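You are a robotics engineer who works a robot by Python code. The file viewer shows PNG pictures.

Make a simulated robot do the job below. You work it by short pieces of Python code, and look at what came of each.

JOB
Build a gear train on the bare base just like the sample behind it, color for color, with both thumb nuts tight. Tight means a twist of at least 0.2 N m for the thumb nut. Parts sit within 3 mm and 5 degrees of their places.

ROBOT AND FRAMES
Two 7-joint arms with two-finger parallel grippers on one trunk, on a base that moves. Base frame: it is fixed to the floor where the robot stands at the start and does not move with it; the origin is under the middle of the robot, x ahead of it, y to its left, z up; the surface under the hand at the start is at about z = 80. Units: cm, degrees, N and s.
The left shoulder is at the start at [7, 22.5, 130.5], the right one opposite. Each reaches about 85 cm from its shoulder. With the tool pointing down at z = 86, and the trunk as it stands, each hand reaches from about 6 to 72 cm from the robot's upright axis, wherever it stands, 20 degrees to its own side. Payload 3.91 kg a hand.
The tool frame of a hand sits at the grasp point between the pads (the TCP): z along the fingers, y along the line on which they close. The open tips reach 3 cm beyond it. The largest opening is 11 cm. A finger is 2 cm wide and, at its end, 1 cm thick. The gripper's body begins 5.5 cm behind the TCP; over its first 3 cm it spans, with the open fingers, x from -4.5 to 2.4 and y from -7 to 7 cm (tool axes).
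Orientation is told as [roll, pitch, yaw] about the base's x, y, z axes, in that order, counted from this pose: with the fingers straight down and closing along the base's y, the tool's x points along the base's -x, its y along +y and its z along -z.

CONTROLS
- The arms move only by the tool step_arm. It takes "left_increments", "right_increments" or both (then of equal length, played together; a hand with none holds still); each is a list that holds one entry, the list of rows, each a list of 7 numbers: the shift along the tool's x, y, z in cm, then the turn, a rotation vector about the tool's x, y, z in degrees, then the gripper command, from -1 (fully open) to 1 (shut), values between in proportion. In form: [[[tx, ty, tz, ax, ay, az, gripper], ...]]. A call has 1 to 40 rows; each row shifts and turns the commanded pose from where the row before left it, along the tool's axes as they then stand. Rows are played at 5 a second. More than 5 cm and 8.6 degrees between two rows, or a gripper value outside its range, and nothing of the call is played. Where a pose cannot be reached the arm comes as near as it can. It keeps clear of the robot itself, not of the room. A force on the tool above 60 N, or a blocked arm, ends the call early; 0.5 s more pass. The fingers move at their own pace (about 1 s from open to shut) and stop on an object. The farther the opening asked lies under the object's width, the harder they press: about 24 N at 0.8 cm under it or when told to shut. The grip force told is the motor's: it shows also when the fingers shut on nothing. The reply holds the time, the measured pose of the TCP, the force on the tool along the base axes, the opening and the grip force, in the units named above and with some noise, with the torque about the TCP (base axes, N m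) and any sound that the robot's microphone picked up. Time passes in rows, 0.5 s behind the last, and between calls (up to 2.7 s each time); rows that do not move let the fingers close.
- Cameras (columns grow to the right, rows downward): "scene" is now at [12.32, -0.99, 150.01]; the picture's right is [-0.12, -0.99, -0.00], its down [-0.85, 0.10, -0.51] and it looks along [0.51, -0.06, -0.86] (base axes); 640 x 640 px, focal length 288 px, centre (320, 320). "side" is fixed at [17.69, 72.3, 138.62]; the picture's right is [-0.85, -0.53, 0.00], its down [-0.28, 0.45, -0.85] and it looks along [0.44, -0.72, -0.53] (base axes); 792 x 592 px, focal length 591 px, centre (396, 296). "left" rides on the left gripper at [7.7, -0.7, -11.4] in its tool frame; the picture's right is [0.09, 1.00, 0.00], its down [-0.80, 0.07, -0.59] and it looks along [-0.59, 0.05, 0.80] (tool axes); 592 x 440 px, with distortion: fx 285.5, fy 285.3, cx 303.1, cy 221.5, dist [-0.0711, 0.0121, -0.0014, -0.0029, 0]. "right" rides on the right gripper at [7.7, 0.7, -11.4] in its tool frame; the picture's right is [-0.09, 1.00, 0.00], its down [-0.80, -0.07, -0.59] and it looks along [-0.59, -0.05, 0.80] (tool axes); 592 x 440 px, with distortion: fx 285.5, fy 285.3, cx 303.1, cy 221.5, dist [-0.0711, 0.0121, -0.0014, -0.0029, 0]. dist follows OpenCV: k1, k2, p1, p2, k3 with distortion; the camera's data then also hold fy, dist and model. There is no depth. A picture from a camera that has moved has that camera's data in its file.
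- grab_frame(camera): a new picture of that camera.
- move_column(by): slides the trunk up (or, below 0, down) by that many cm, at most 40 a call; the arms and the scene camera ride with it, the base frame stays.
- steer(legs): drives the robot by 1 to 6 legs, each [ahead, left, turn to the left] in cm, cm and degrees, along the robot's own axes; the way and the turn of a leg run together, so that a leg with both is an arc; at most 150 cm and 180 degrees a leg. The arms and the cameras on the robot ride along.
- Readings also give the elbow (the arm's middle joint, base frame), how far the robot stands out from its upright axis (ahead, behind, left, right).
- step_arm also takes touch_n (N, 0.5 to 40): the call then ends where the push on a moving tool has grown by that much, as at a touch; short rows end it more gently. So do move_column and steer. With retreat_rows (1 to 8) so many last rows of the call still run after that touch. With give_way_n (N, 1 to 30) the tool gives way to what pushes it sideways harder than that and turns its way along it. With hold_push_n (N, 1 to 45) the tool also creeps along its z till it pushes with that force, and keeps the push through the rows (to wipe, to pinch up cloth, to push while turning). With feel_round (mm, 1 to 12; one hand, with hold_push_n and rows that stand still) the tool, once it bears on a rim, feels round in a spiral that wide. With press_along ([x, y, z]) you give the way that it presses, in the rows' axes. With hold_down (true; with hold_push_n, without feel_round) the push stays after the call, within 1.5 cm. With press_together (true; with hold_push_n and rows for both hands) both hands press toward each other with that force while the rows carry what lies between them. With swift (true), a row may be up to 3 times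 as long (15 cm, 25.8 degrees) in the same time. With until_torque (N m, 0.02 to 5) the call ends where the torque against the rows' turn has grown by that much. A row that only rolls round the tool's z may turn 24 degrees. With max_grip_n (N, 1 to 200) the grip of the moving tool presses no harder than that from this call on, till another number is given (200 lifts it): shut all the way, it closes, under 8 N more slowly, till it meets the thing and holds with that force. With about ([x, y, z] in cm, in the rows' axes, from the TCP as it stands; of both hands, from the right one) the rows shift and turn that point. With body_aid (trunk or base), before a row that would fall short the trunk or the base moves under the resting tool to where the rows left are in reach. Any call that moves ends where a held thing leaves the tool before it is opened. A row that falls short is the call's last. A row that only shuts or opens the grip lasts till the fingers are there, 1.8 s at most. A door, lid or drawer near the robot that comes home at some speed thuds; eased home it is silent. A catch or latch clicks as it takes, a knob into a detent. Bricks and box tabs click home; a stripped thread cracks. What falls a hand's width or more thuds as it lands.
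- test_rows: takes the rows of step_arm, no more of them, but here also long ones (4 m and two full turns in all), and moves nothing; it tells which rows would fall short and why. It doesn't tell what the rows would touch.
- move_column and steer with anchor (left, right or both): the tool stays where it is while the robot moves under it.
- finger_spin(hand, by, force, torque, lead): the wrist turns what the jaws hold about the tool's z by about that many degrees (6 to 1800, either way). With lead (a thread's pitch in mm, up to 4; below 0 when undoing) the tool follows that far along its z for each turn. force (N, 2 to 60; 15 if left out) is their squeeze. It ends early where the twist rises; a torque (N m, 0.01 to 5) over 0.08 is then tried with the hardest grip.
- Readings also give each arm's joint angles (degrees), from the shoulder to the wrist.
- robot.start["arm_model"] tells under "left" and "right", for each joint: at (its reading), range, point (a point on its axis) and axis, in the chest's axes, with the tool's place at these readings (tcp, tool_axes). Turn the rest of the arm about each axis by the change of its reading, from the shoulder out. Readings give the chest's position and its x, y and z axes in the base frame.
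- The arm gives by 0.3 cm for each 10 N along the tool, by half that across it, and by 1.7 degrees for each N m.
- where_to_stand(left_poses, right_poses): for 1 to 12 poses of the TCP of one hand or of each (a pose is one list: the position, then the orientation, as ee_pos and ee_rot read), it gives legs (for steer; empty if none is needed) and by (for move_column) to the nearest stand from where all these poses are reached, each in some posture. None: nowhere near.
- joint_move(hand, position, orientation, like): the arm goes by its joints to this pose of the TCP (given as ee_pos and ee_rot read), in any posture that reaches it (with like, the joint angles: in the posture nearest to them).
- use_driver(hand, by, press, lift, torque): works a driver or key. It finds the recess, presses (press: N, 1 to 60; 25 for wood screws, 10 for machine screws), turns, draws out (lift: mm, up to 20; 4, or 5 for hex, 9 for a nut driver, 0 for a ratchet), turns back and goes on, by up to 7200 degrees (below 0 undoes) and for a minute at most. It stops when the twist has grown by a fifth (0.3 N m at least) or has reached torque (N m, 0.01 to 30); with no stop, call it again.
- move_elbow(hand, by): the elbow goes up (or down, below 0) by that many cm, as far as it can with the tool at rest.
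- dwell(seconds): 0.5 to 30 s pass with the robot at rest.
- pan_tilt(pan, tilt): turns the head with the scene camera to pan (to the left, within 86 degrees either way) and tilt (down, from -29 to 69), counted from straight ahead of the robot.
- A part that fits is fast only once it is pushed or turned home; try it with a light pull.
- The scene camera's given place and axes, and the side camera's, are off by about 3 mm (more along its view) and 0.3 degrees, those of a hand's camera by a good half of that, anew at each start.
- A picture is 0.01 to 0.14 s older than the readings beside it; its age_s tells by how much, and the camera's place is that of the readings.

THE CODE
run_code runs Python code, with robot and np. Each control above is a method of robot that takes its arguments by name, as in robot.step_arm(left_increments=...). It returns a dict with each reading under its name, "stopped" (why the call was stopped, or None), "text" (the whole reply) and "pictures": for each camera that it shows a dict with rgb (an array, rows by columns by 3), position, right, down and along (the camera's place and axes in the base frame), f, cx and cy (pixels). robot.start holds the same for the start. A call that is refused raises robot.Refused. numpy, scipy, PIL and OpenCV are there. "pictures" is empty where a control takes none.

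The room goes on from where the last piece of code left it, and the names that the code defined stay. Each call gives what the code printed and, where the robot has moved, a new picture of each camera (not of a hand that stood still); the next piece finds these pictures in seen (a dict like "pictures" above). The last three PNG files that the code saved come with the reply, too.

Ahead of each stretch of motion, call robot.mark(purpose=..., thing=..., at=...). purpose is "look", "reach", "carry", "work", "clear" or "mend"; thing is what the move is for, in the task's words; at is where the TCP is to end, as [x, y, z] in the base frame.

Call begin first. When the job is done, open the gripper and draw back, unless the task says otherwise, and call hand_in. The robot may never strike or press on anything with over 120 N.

Request:
begin()

```text
The code runs in /workdir/runs/start0.
time_s: 0.0
left_ee_pos: [50.71, 7.12, 109.13]
left_ee_rot: [0.1, 0.1, 0.0]
left_wrist_force: [0.2, 0.5, -0.6]
left_wrist_torque: [0.04, 0.02, -0.01]
left_width: 10.98
left_finger_force: 0.1
left_joint angles: [106.0, 20.9, -102.4, 88.5, -83.7, 15.0, 156.8]
left_elbow: [34.67, 31.24, 137.95]
right_ee_pos: [37.56, -34.85, 107.88]
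right_ee_rot: [0.0, 0.1, 0.0]
right_wrist_force: [0.3, 0.9, 0.1]
right_wrist_torque: [0.0, 0.01, -0.02]
right_width: 10.97
right_finger_force: 0.0
right_joint angles: [-24.0, 111.7, 22.3, 124.0, -75.9, 14.3, 134.5]
right_elbow: [13.45, -50.17, 140.33]
trunk travel left (down, up): [-80.0, 14.0]
robot x, y, heading: [0.03, 0.1, 0.0]
stands out: [55.6, 26.5, 38.3, 58.2]
chest position: [0.62, -0.24, 130.43]
chest axes: [[1.0, 0.0, -0.0039], [0.0, 1.0, 0.0013], [0.0039, -0.0013, 1.0]]
head pan, tilt: [-6.7, 59.0]
at 0 s; pictures: scene, right, left, side
```

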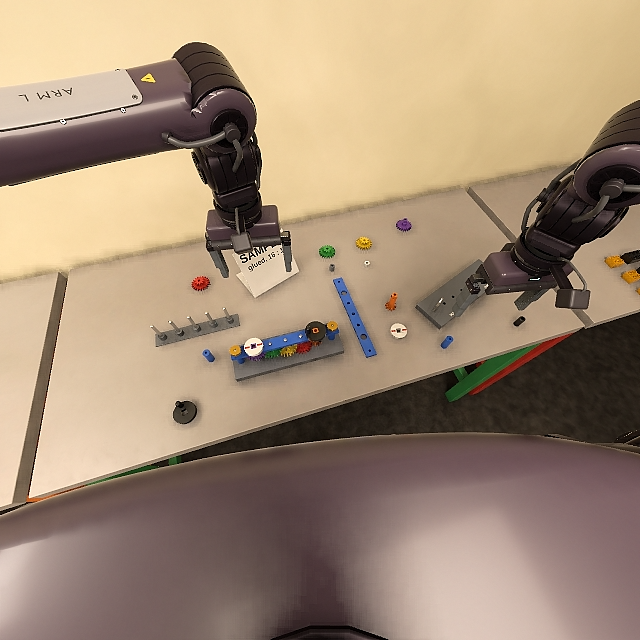

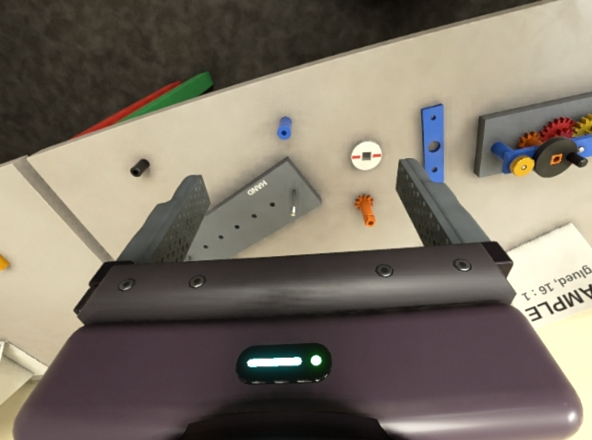

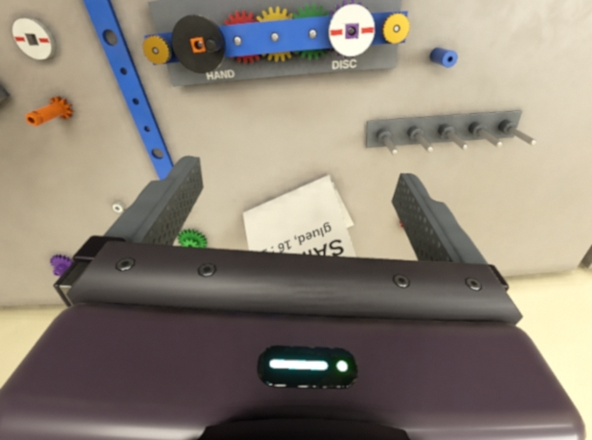

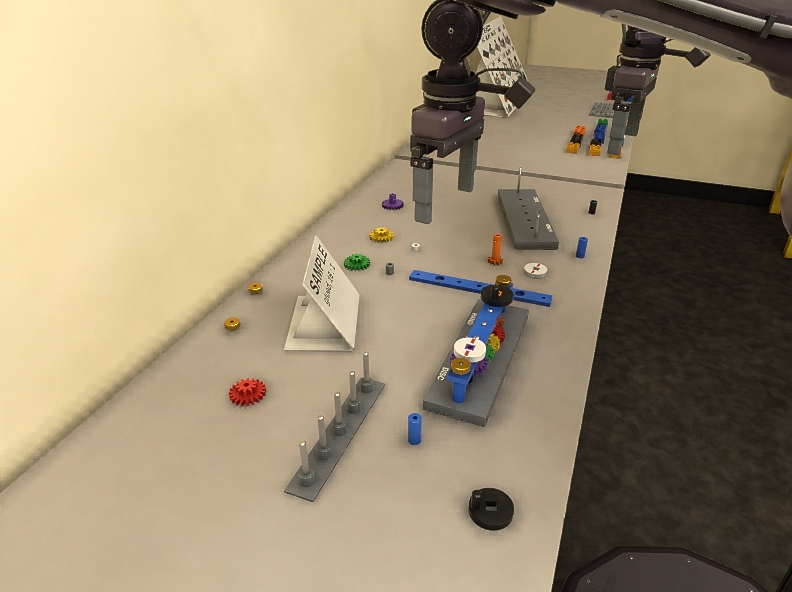

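```python
import cv2, os, json
from PIL import Image
print(robot.start.keys())
P=robot.start['pictures']
for k,v in P.items():
    print(k,{a:(b if a!='rgb' else b.shape) for a,b in v.items()})
def crop(pic,box,s,name):
    im=Image.fromarray(pic['rgb'] if isinstance(pic,dict) else pic).crop(box)
    im=im.resize((int(im.width*s),int(im.height*s)),Image.LANCZOS); im.save(name)
crop(P['scene'],(130,200,400,440),4.5,'a.png')
crop(P['side'],(380,150,640,450),4,'b.png')
crop(P['left'],(130,0,470,110),4,'c.png')
print(robot.start['arm_model'])
```

```text
dict_keys(['stopped', 'text', 'time_s', 'left_ee_pos', 'left_ee_rot', 'left_wrist_force', 'left_wrist_torque', 'left_width', 'left_finger_force', 'left_joint angles', 'left_elbow', 'right_ee_pos', 'right_ee_rot', 'right_wrist_force', 'right_wrist_torque', 'right_width', 'right_finger_force', 'right_joint angles', 'right_elbow', 'trunk travel left (down, up)', 'robot x, y, heading', 'stands out', 'chest position', 'chest axes', 'head pan, tilt', 'pictures', 'arm_model'])
scene {'position': array([ 12.32,  -0.99, 150.01]), 'right': array([-1.162e-01, -9.932e-01, -9.000e-04]), 'down': array([-0.8531,  0.1002, -0.512 ]), 'along': array([ 0.5086, -0.0587, -0.859 ]), 'f': 288.4, 'cx': 320.0, 'cy': 320.0, 'age_s': 0.016, 'rgb': (640, 640, 3)}
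right {'position': array([ 29.89, -34.18, 119.41]), 'right': array([0.089 , 0.996 , 0.0014]), 'down': array([ 0.8011, -0.0725,  0.5942]), 'along': array([ 0.592 , -0.0518, -0.8043]), 'f': 285.5, 'cx': 303.1, 'cy': 221.5, 'fy': 285.3, 'dist': array([-0.0711,  0.0121, -0.0014, -0.0029,  0.    ]), 'model': 'radial', 'age_s': 0.043, 'rgb': (440, 592, 3)}
left {'position': array([ 43.04,   6.36, 120.59]), 'right': array([-8.810e-02,  9.961e-01,  9.000e-04]), 'down': array([0.8018, 0.0704, 0.5933]), 'along': array([ 0.5911,  0.053 , -0.8049]), 'f': 285.5, 'cx': 303.1, 'cy': 221.5, 'fy': 285.3, 'dist': array([-0.0711,  0.0121, -0.0014, -0.0029,  0.    ]), 'model': 'radial', 'age_s': 0.043, 'rgb': (440, 592, 3)}
side {'position': array([ 17.69,  72.3 , 138.62]), 'right': array([-0.8507, -0.5257,  0.    ]), 'down': array([-0.2806,  0.454 , -0.8457]), 'along': array([ 0.4445, -0.7194, -0.5337]), 'f': 591.0, 'cx': 396.0, 'cy': 296.0, 'age_s': 0.03, 'rgb': (592, 792, 3)}
{'left': {'at': [105.97, 20.95, -102.45, 88.54, -83.73, 14.95, 156.79], 'range': [[-66.0, 170.0], [-23.0, 147.0], [-147.0, 147.0], [2.0, 144.0], [-84.0, 84.0], [-115.0, 115.0], [-172.0, 172.0]], 'point': [[6.49, 15.67, 0.02], [6.49, 22.67, 0.01], [14.56, 25.89, 2.36], [34.19, 31.59, 7.6], [47.88, 6.62, 5.23], [49.7, 7.37, -2.01], [49.73, 7.36, -7.51]], 'axis': [[0.0, -1.0, 0.0013], [-0.2789, 0.0013, 0.9603], [-0.8968, -0.3579, -0.26], [0.1984, 0.2, -0.9595], [-0.8865, -0.381, -0.2627], [-0.394, 0.9191, -0.0037], [-0.0059, 0.0015, 1.0]], 'slides': [False, False, False, False, False, False, False], 'tcp': [49.81, 7.34, -21.01], 'tool_axes': [[-1.0, 0.0001, -0.0059], [0.0001, 1.0, -0.0015], [0.0059, -0.0015, -1.0]]}, 'right': {'at': [-24.02, 111.69, 22.26, 124.04, -75.88, 14.26, 134.48], 'range': [[-66.0, 170.0], [-23.0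, 147.0], [-147.0, 147.0], [2.0, 144.0], [-84.0, 84.0], [-115.0, 115.0], [-172.0, 172.0]], 'point': [[6.49, -15.33, 0.07], [6.49, -22.33, 0.07], [7.83, -30.68, 3.13], [12.94, -49.91, 10.15], [35.27, -33.17, 4.03], [36.61, -34.5, -3.23], [36.65, -34.51, -8.73]], 'axis': [[0.0, -1.0, 0.0013], [-0.915, 0.0005, 0.4035], [0.1491, -0.9287, 0.3394], [0.0004, 0.3433, 0.9392], [0.6771, -0.6912, 0.2524], [0.7137, 0.7004, 0.0034], [0.0068, -0.0021, -1.0]], 'slides': [False, False, False, False, False, False, False], 'tcp': [36.74, -34.54, -22.23], 'tool_axes': [[-1.0, 0.0003, -0.0068], [0.0004, 1.0, -0.002], [0.0068, -0.0021, -1.0]]}}
at 0 s; pictures: a.png, b.png, c.png
```

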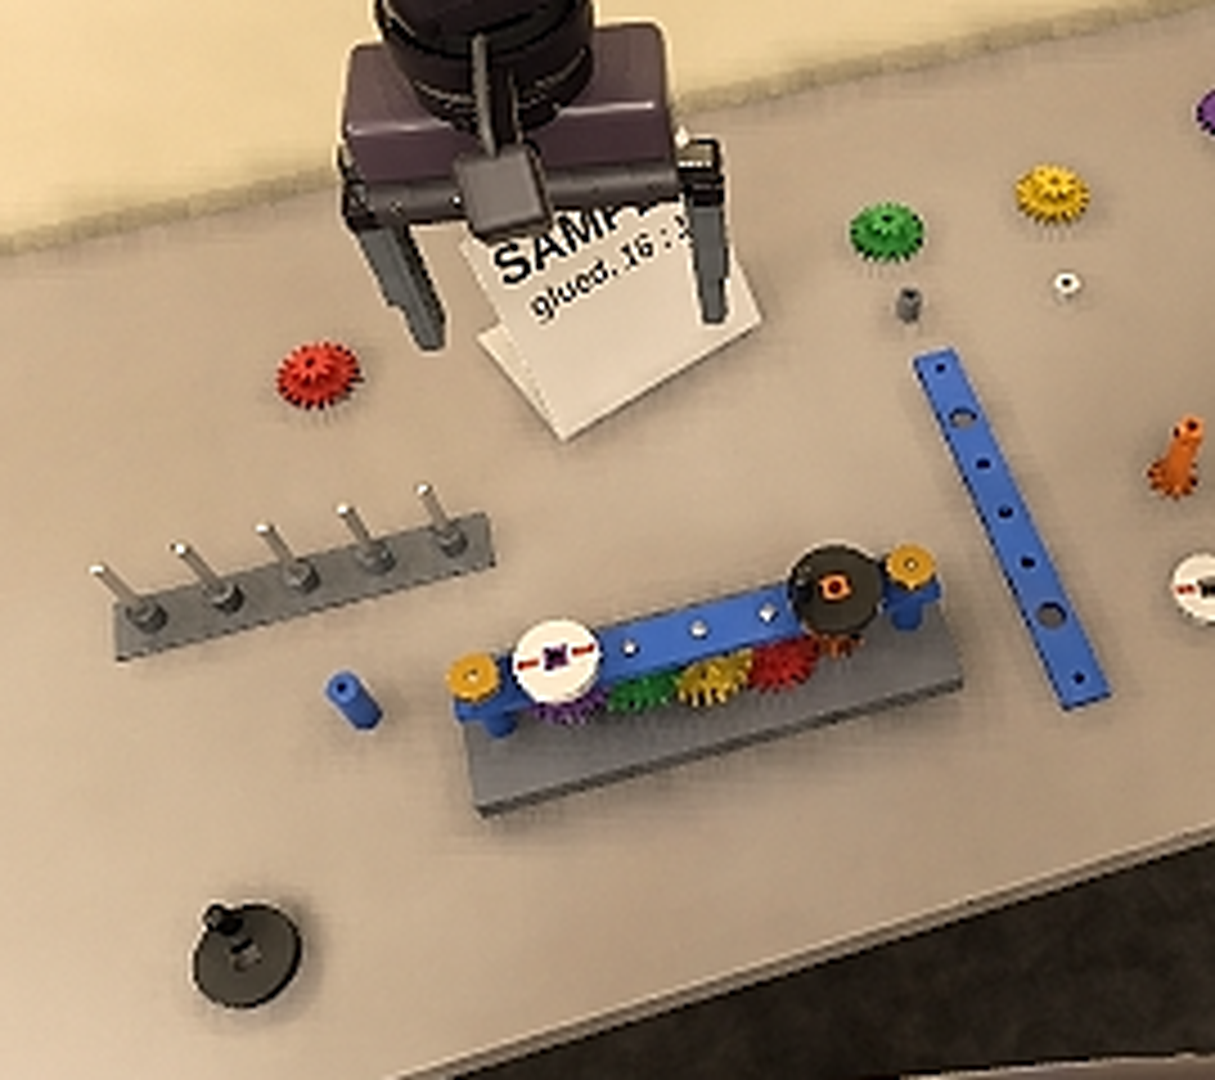

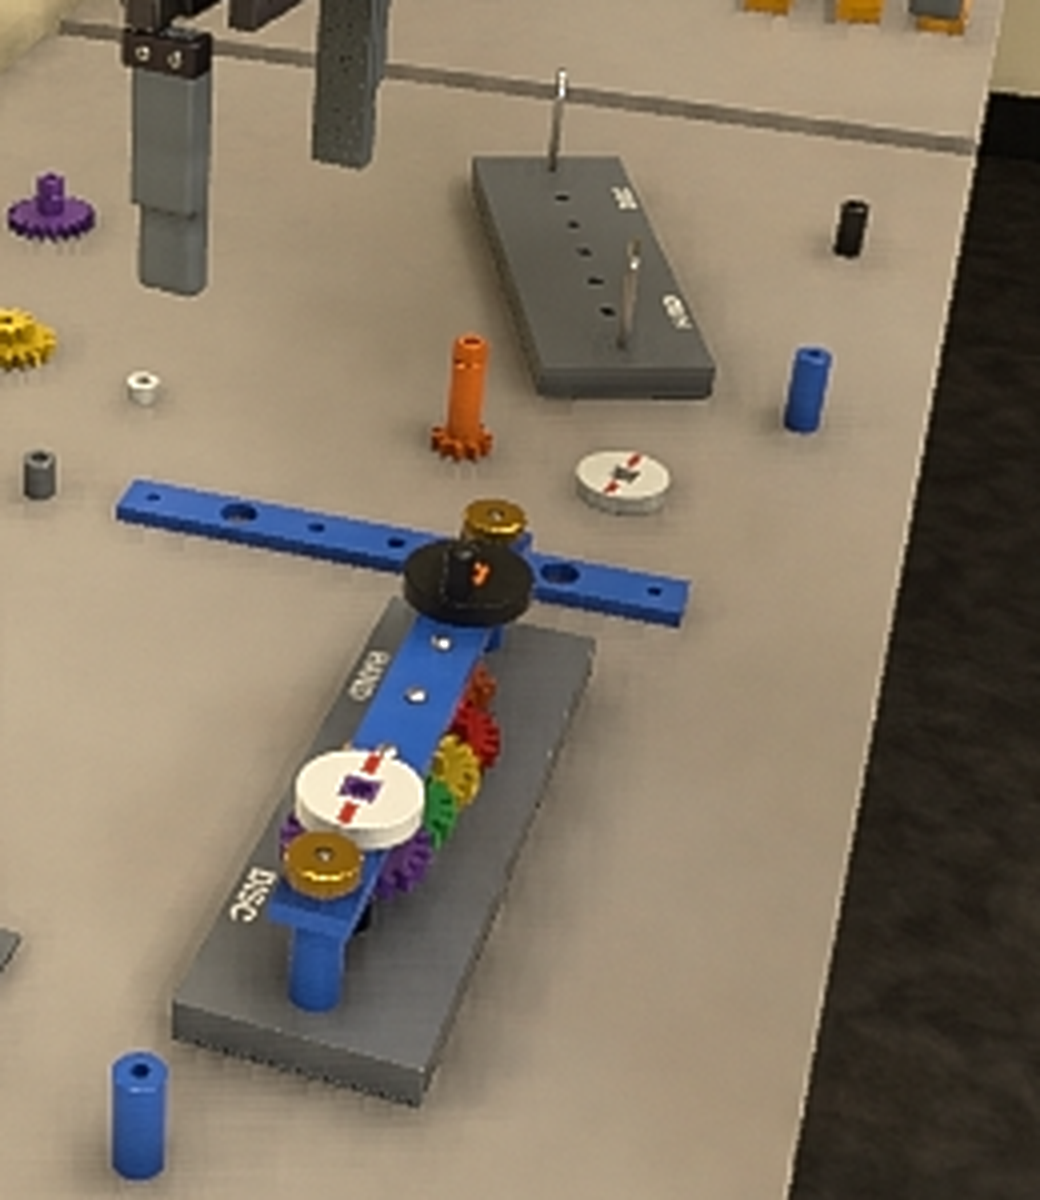

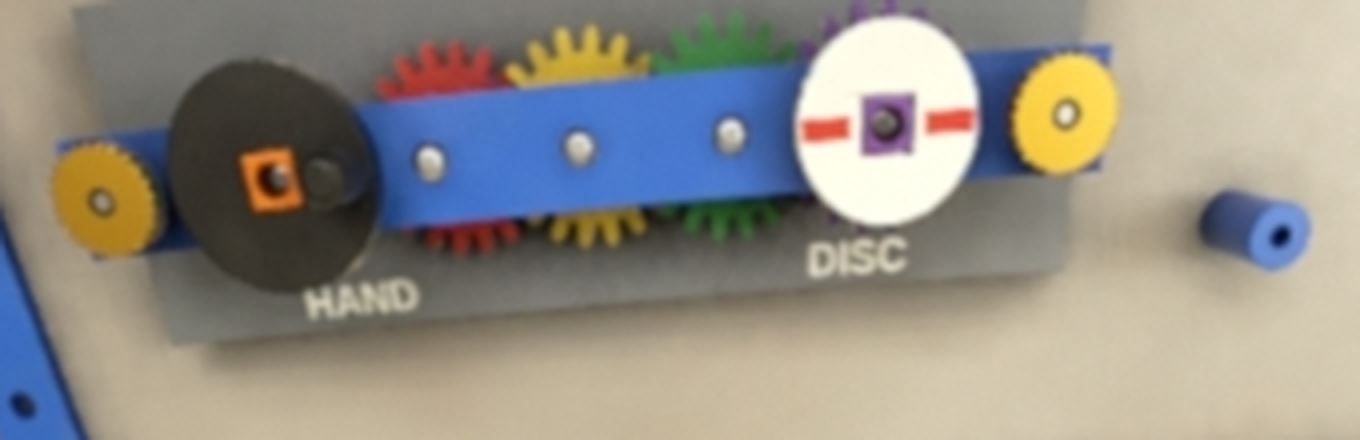

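```python
from scipy.spatial.transform import Rotation as Rot
from scipy.optimize import least_squares
np.set_printoptions(precision=2,suppress=True,linewidth=150)
def camR(p):
    M=np.array([p['right'],p['down'],p['along']],float)
    U,S,Vt=np.linalg.svd(M); return U@Vt
def proj(p,X):
    X=np.atleast_2d(np.array(X,float)); c=(X-p['position'])@camR(p).T
    x=c[:,0]/c[:,2]; y=c[:,1]/c[:,2]
    if 'dist' in p:
        k1,k2,p1,p2,k3=p['dist']; r2=x*x+y*y; f=1+k1*r2+k2*r2*r2+k3*r2**3
        x,y=x*f+2*p1*x*y+p2*(r2+2*x*x), y*f+p1*(r2+2*y*y)+2*p2*x*y
    return np.c_[p['f']*x+p['cx'],p.get('fy',p['f'])*y+p['cy']].squeeze()
def ray(p,uv):
    uv=np.array(uv,float)
    if 'dist' in p:
        K=np.array([[p['f'],0,p['cx']],[0,p['fy'],p['cy']],[0,0,1]])
        n=cv2.undistortPointsIter(uv.reshape(-1,1,2),K,np.array(p['dist']),None,None,(3,50,1e-9)).reshape(-1,2)
    else:
        n=((uv.reshape(-1,2)-[p['cx'],p['cy']])/p['f'])
    d=np.c_[n,np.ones(len(n))]@camR(p); d/=np.linalg.norm(d,axis=1)[:,None]
    return d.squeeze()
def onz(p,uv,z):
    d=np.atleast_2d(ray(p,uv)); t=(z-p['position'][2])/d[:,2]
    return (p['position']+d*t[:,None]).squeeze()
def tri(obs):
    A=np.zeros((3,3));b=np.zeros(3)
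    for p,uv in obs:
        d=ray(p,uv);M=np.eye(3)-np.outer(d,d);A+=M;b+=M@p['position']
    X=np.linalg.solve(A,b)
    return X,[np.round(proj(p,X)-uv,1) for p,uv in obs]
def avg(cam,n=6):
    L=[robot.grab_frame(camera=cam) for i in range(n)]
    ps=[l['pictures'][cam] for l in L]
    p=dict(ps[-1]); p['rgb']=np.mean([q['rgb'] for q in ps],0).round().astype(np.uint8)
    for k in('position','right','down','along'): p[k]=np.mean([q[k] for q in ps],0)
    return p
from PIL import ImageDraw
def zoom(pic,box,s,name,pts=None,step=10,gamma=1.0):
    # pixel coordinate u (centre of pixel i = i) -> (u+0.5-x0)*s
    a=pic['rgb']
    if gamma!=1: a=(255*(a/255.)**gamma).astype(np.uint8)
    im=Image.fromarray(a).crop(box); im=im.resize((int(im.width*s),int(im.height*s)),Image.BICUBIC)
    d=ImageDraw.Draw(im)
    for u in range((box[0]//step+1)*step,box[2],step):
        x=(u+.5-box[0])*s; d.line([x,0,x,8],fill=(255,0,0)); d.text((x+2,8),str(u),fill=(255,0,0))
    for v in range((box[1]//step+1)*step,box[3],step):
        y=(v+.5-box[1])*s; d.line([0,y,8,y],fill=(255,0,0)); d.text((10,y-5),str(v),fill=(255,0,0))
    if pts is not None:
        for u,v in np.atleast_2d(pts):
            x=(u+.5-box[0])*s;y=(v+.5-box[1])*s; d.ellipse([x-1.5,y-1.5,x+1.5,y+1.5],fill=(255,0,255))
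    if name: im.save(name)
    return im
r=robot.grab_frame(camera='side'); print(r.keys(), r['text'])
A0={c:avg(c,6) for c in ('scene','side','left','right')}
zoom(A0['right'],(110,90,470,270),3.6,'a.png',step=20)
zoom(A0['right'],(440,80,592,200),8,'b.png')
zoom(A0['side'],(210,260,440,510),5,'c.png',step=20)
```

```text
dict_keys(['stopped', 'text', 'taken', 'pictures']) taken
at 0 s; pictures: a.png, b.png, c.png
```

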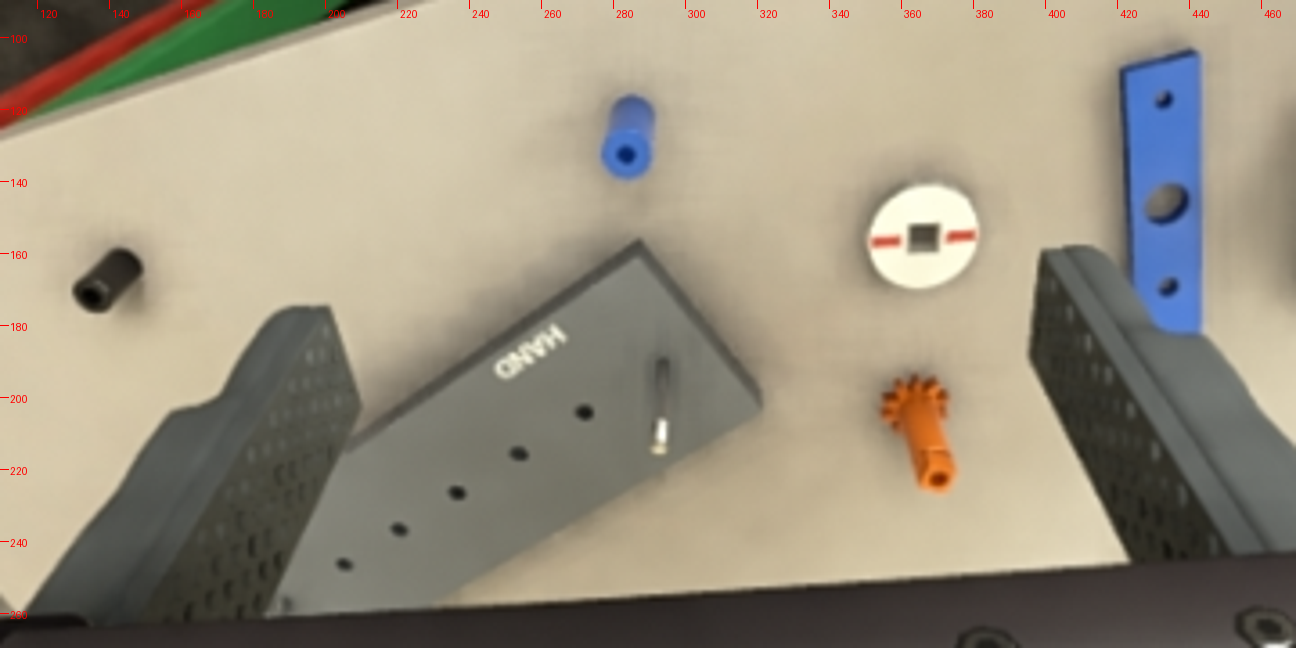

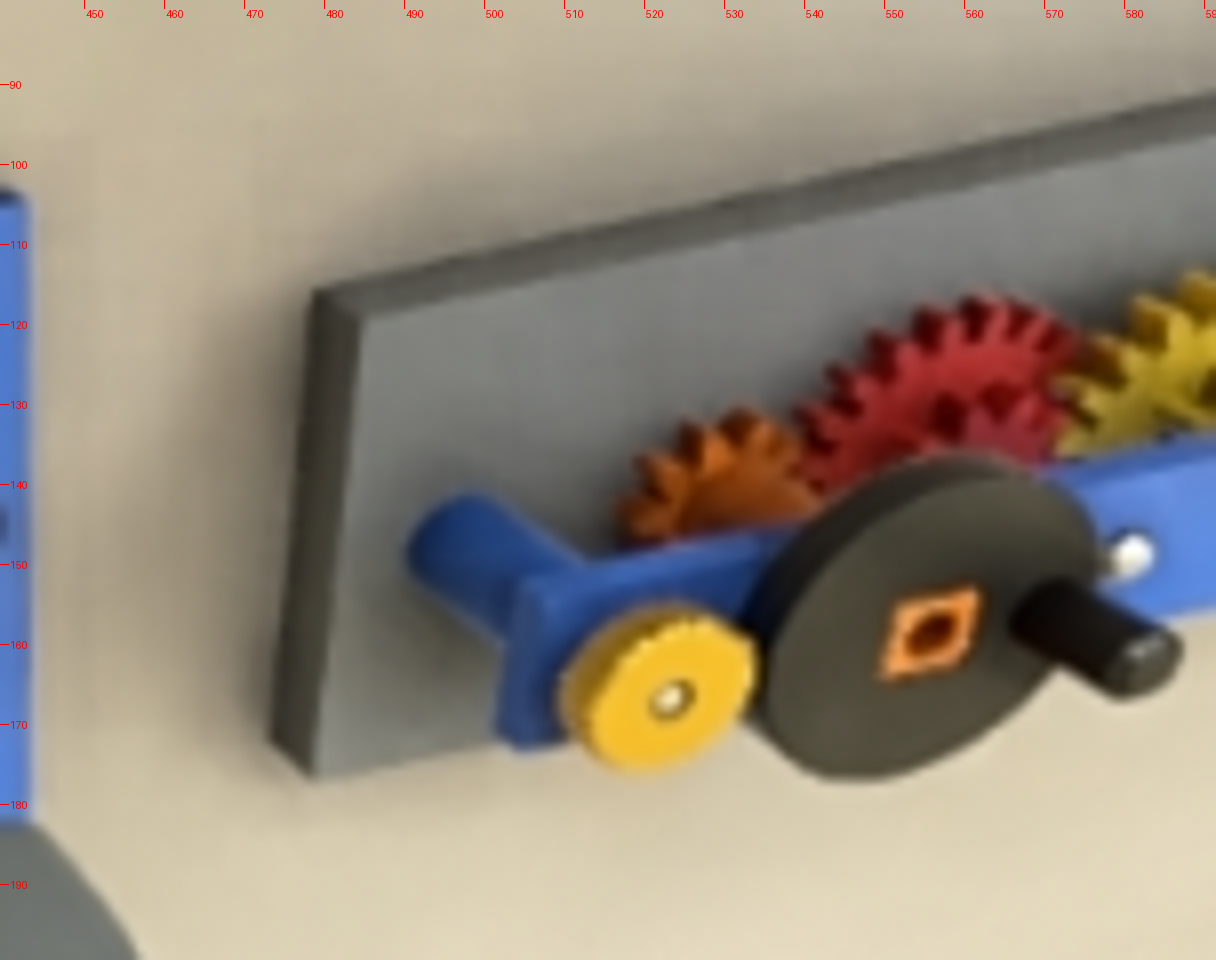

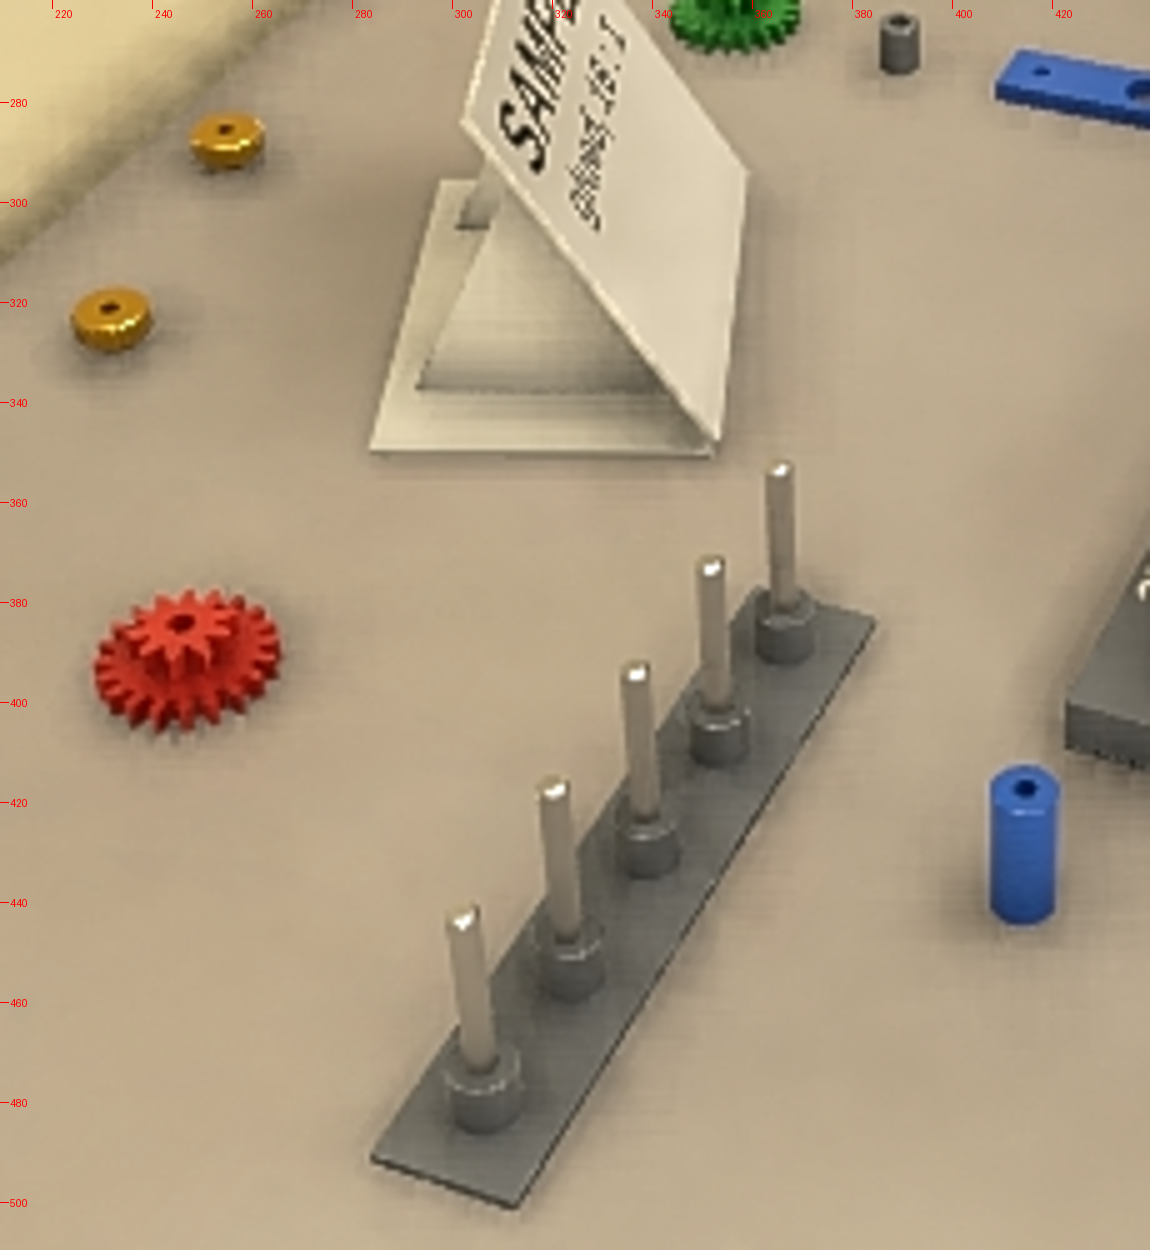

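```python
zoom(A0['side'],(480,155,620,295),9,'a.png')
zoom(A0['side'],(335,180,445,290),10,'b.png')
zoom(A0['scene'],(310,205,540,370),5.5,'c.png')
```

```text
at 0 s; pictures: a.png, b.png, c.png
```

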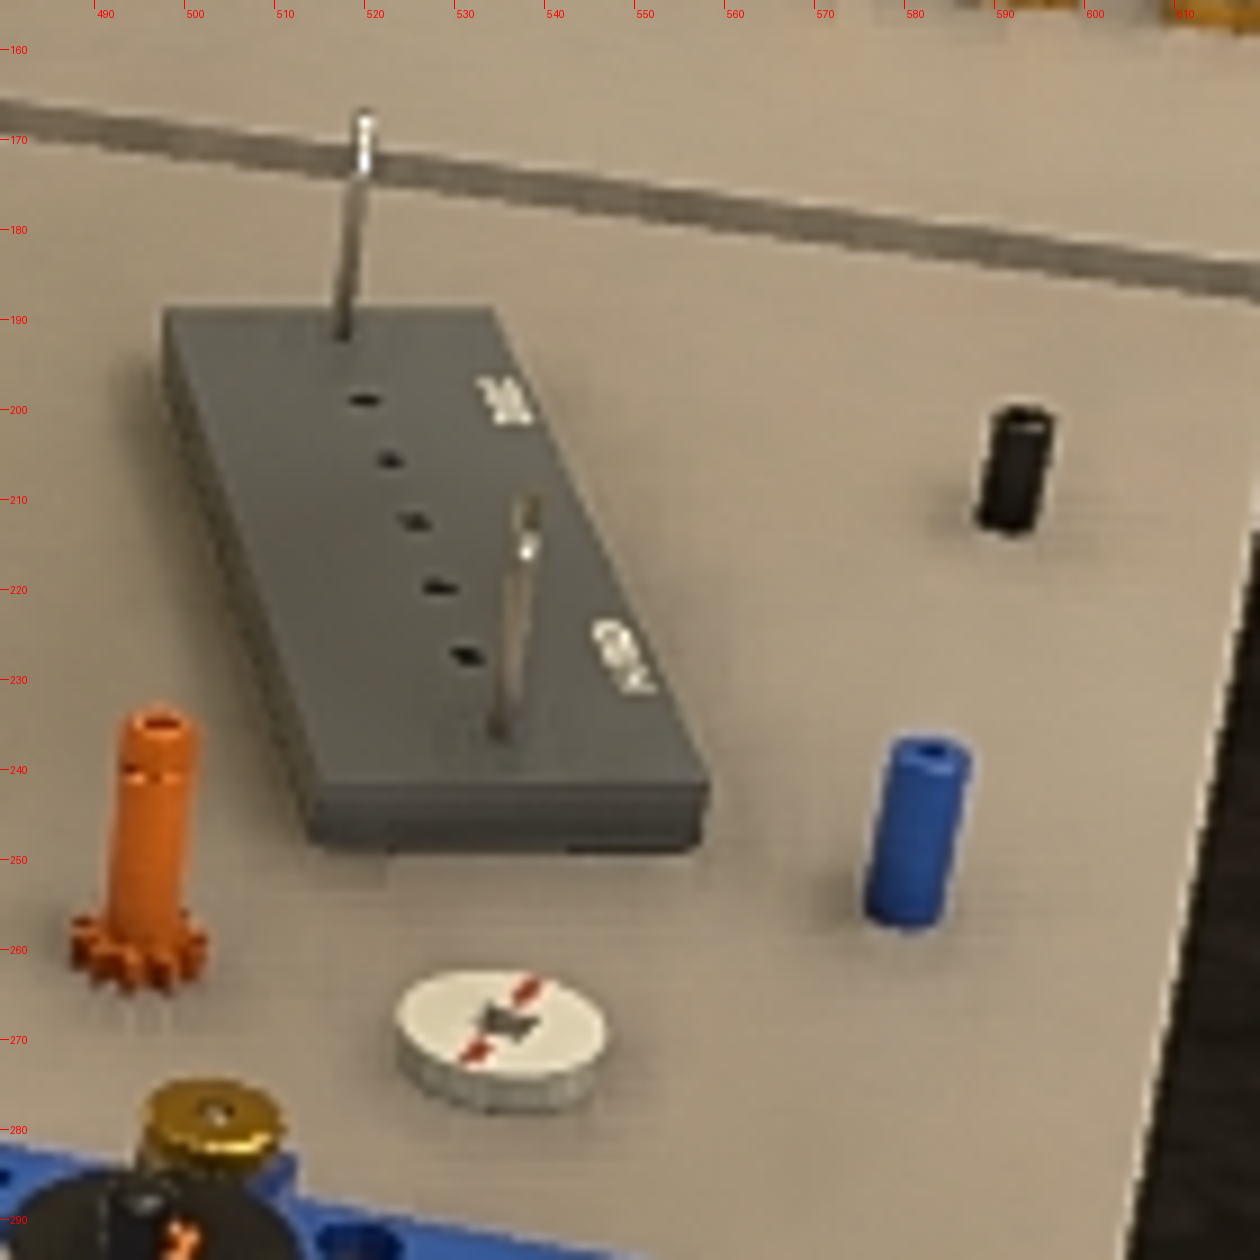

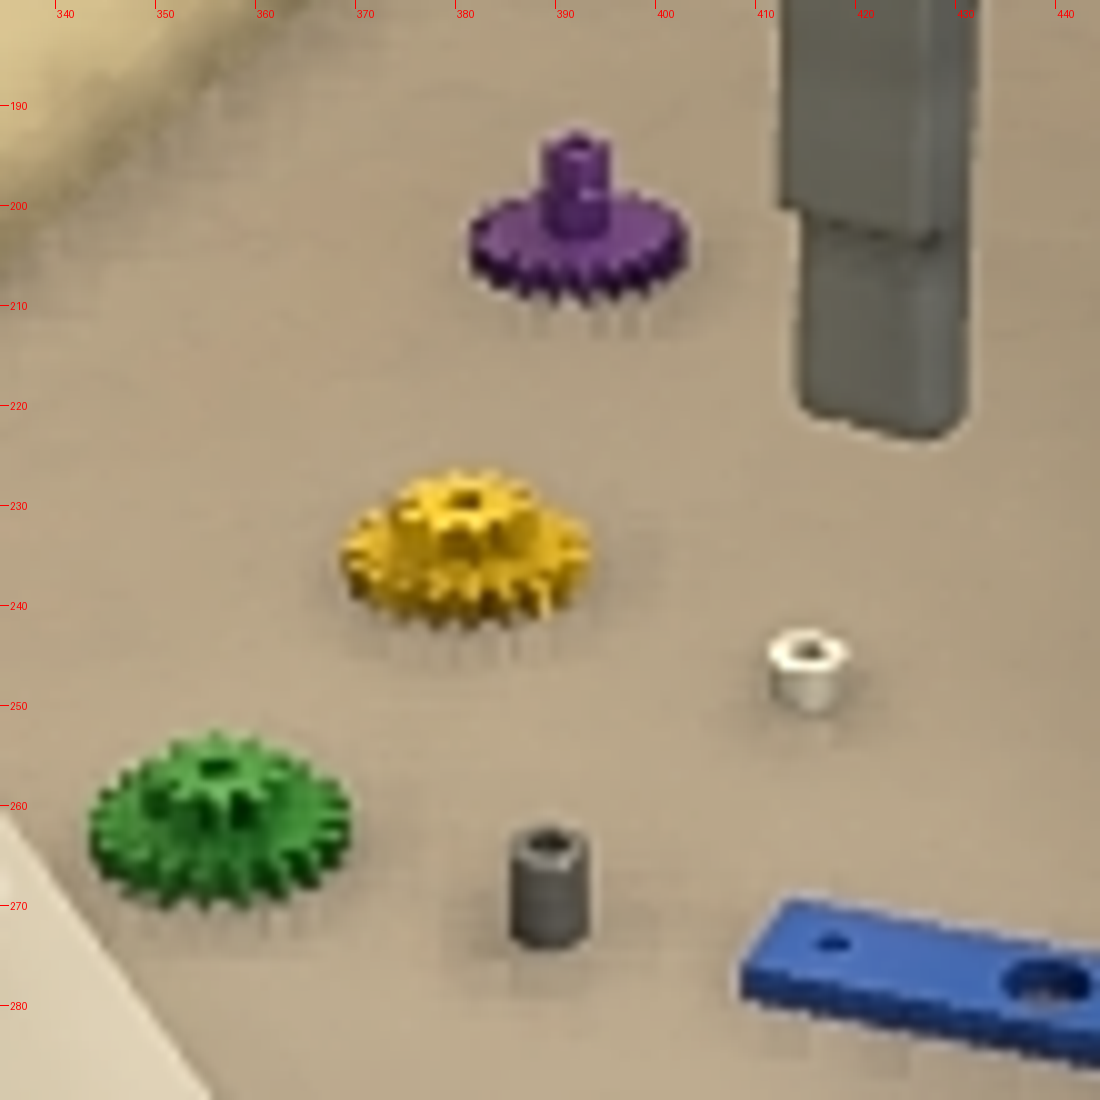

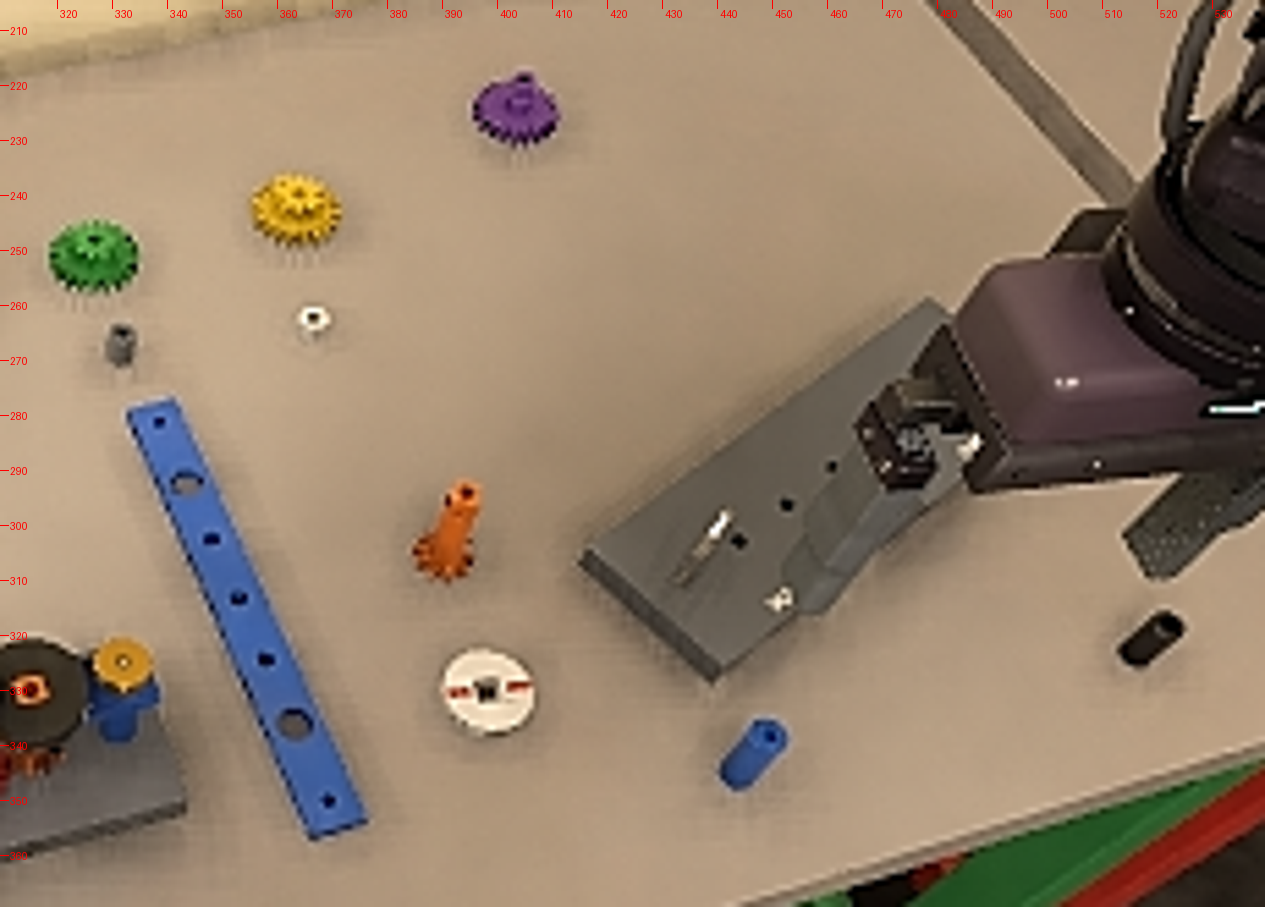

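```python
zoom(A0['left'],(350,30,560,170),6,'a.png')
zoom(A0['left'],(0,0,220,290),4,'b.png')
zoom(A0['side'],(400,265,560,430),7.5,'c.png',gamma=0.7)
```

```text
at 0 s; pictures: a.png, b.png, c.png
```

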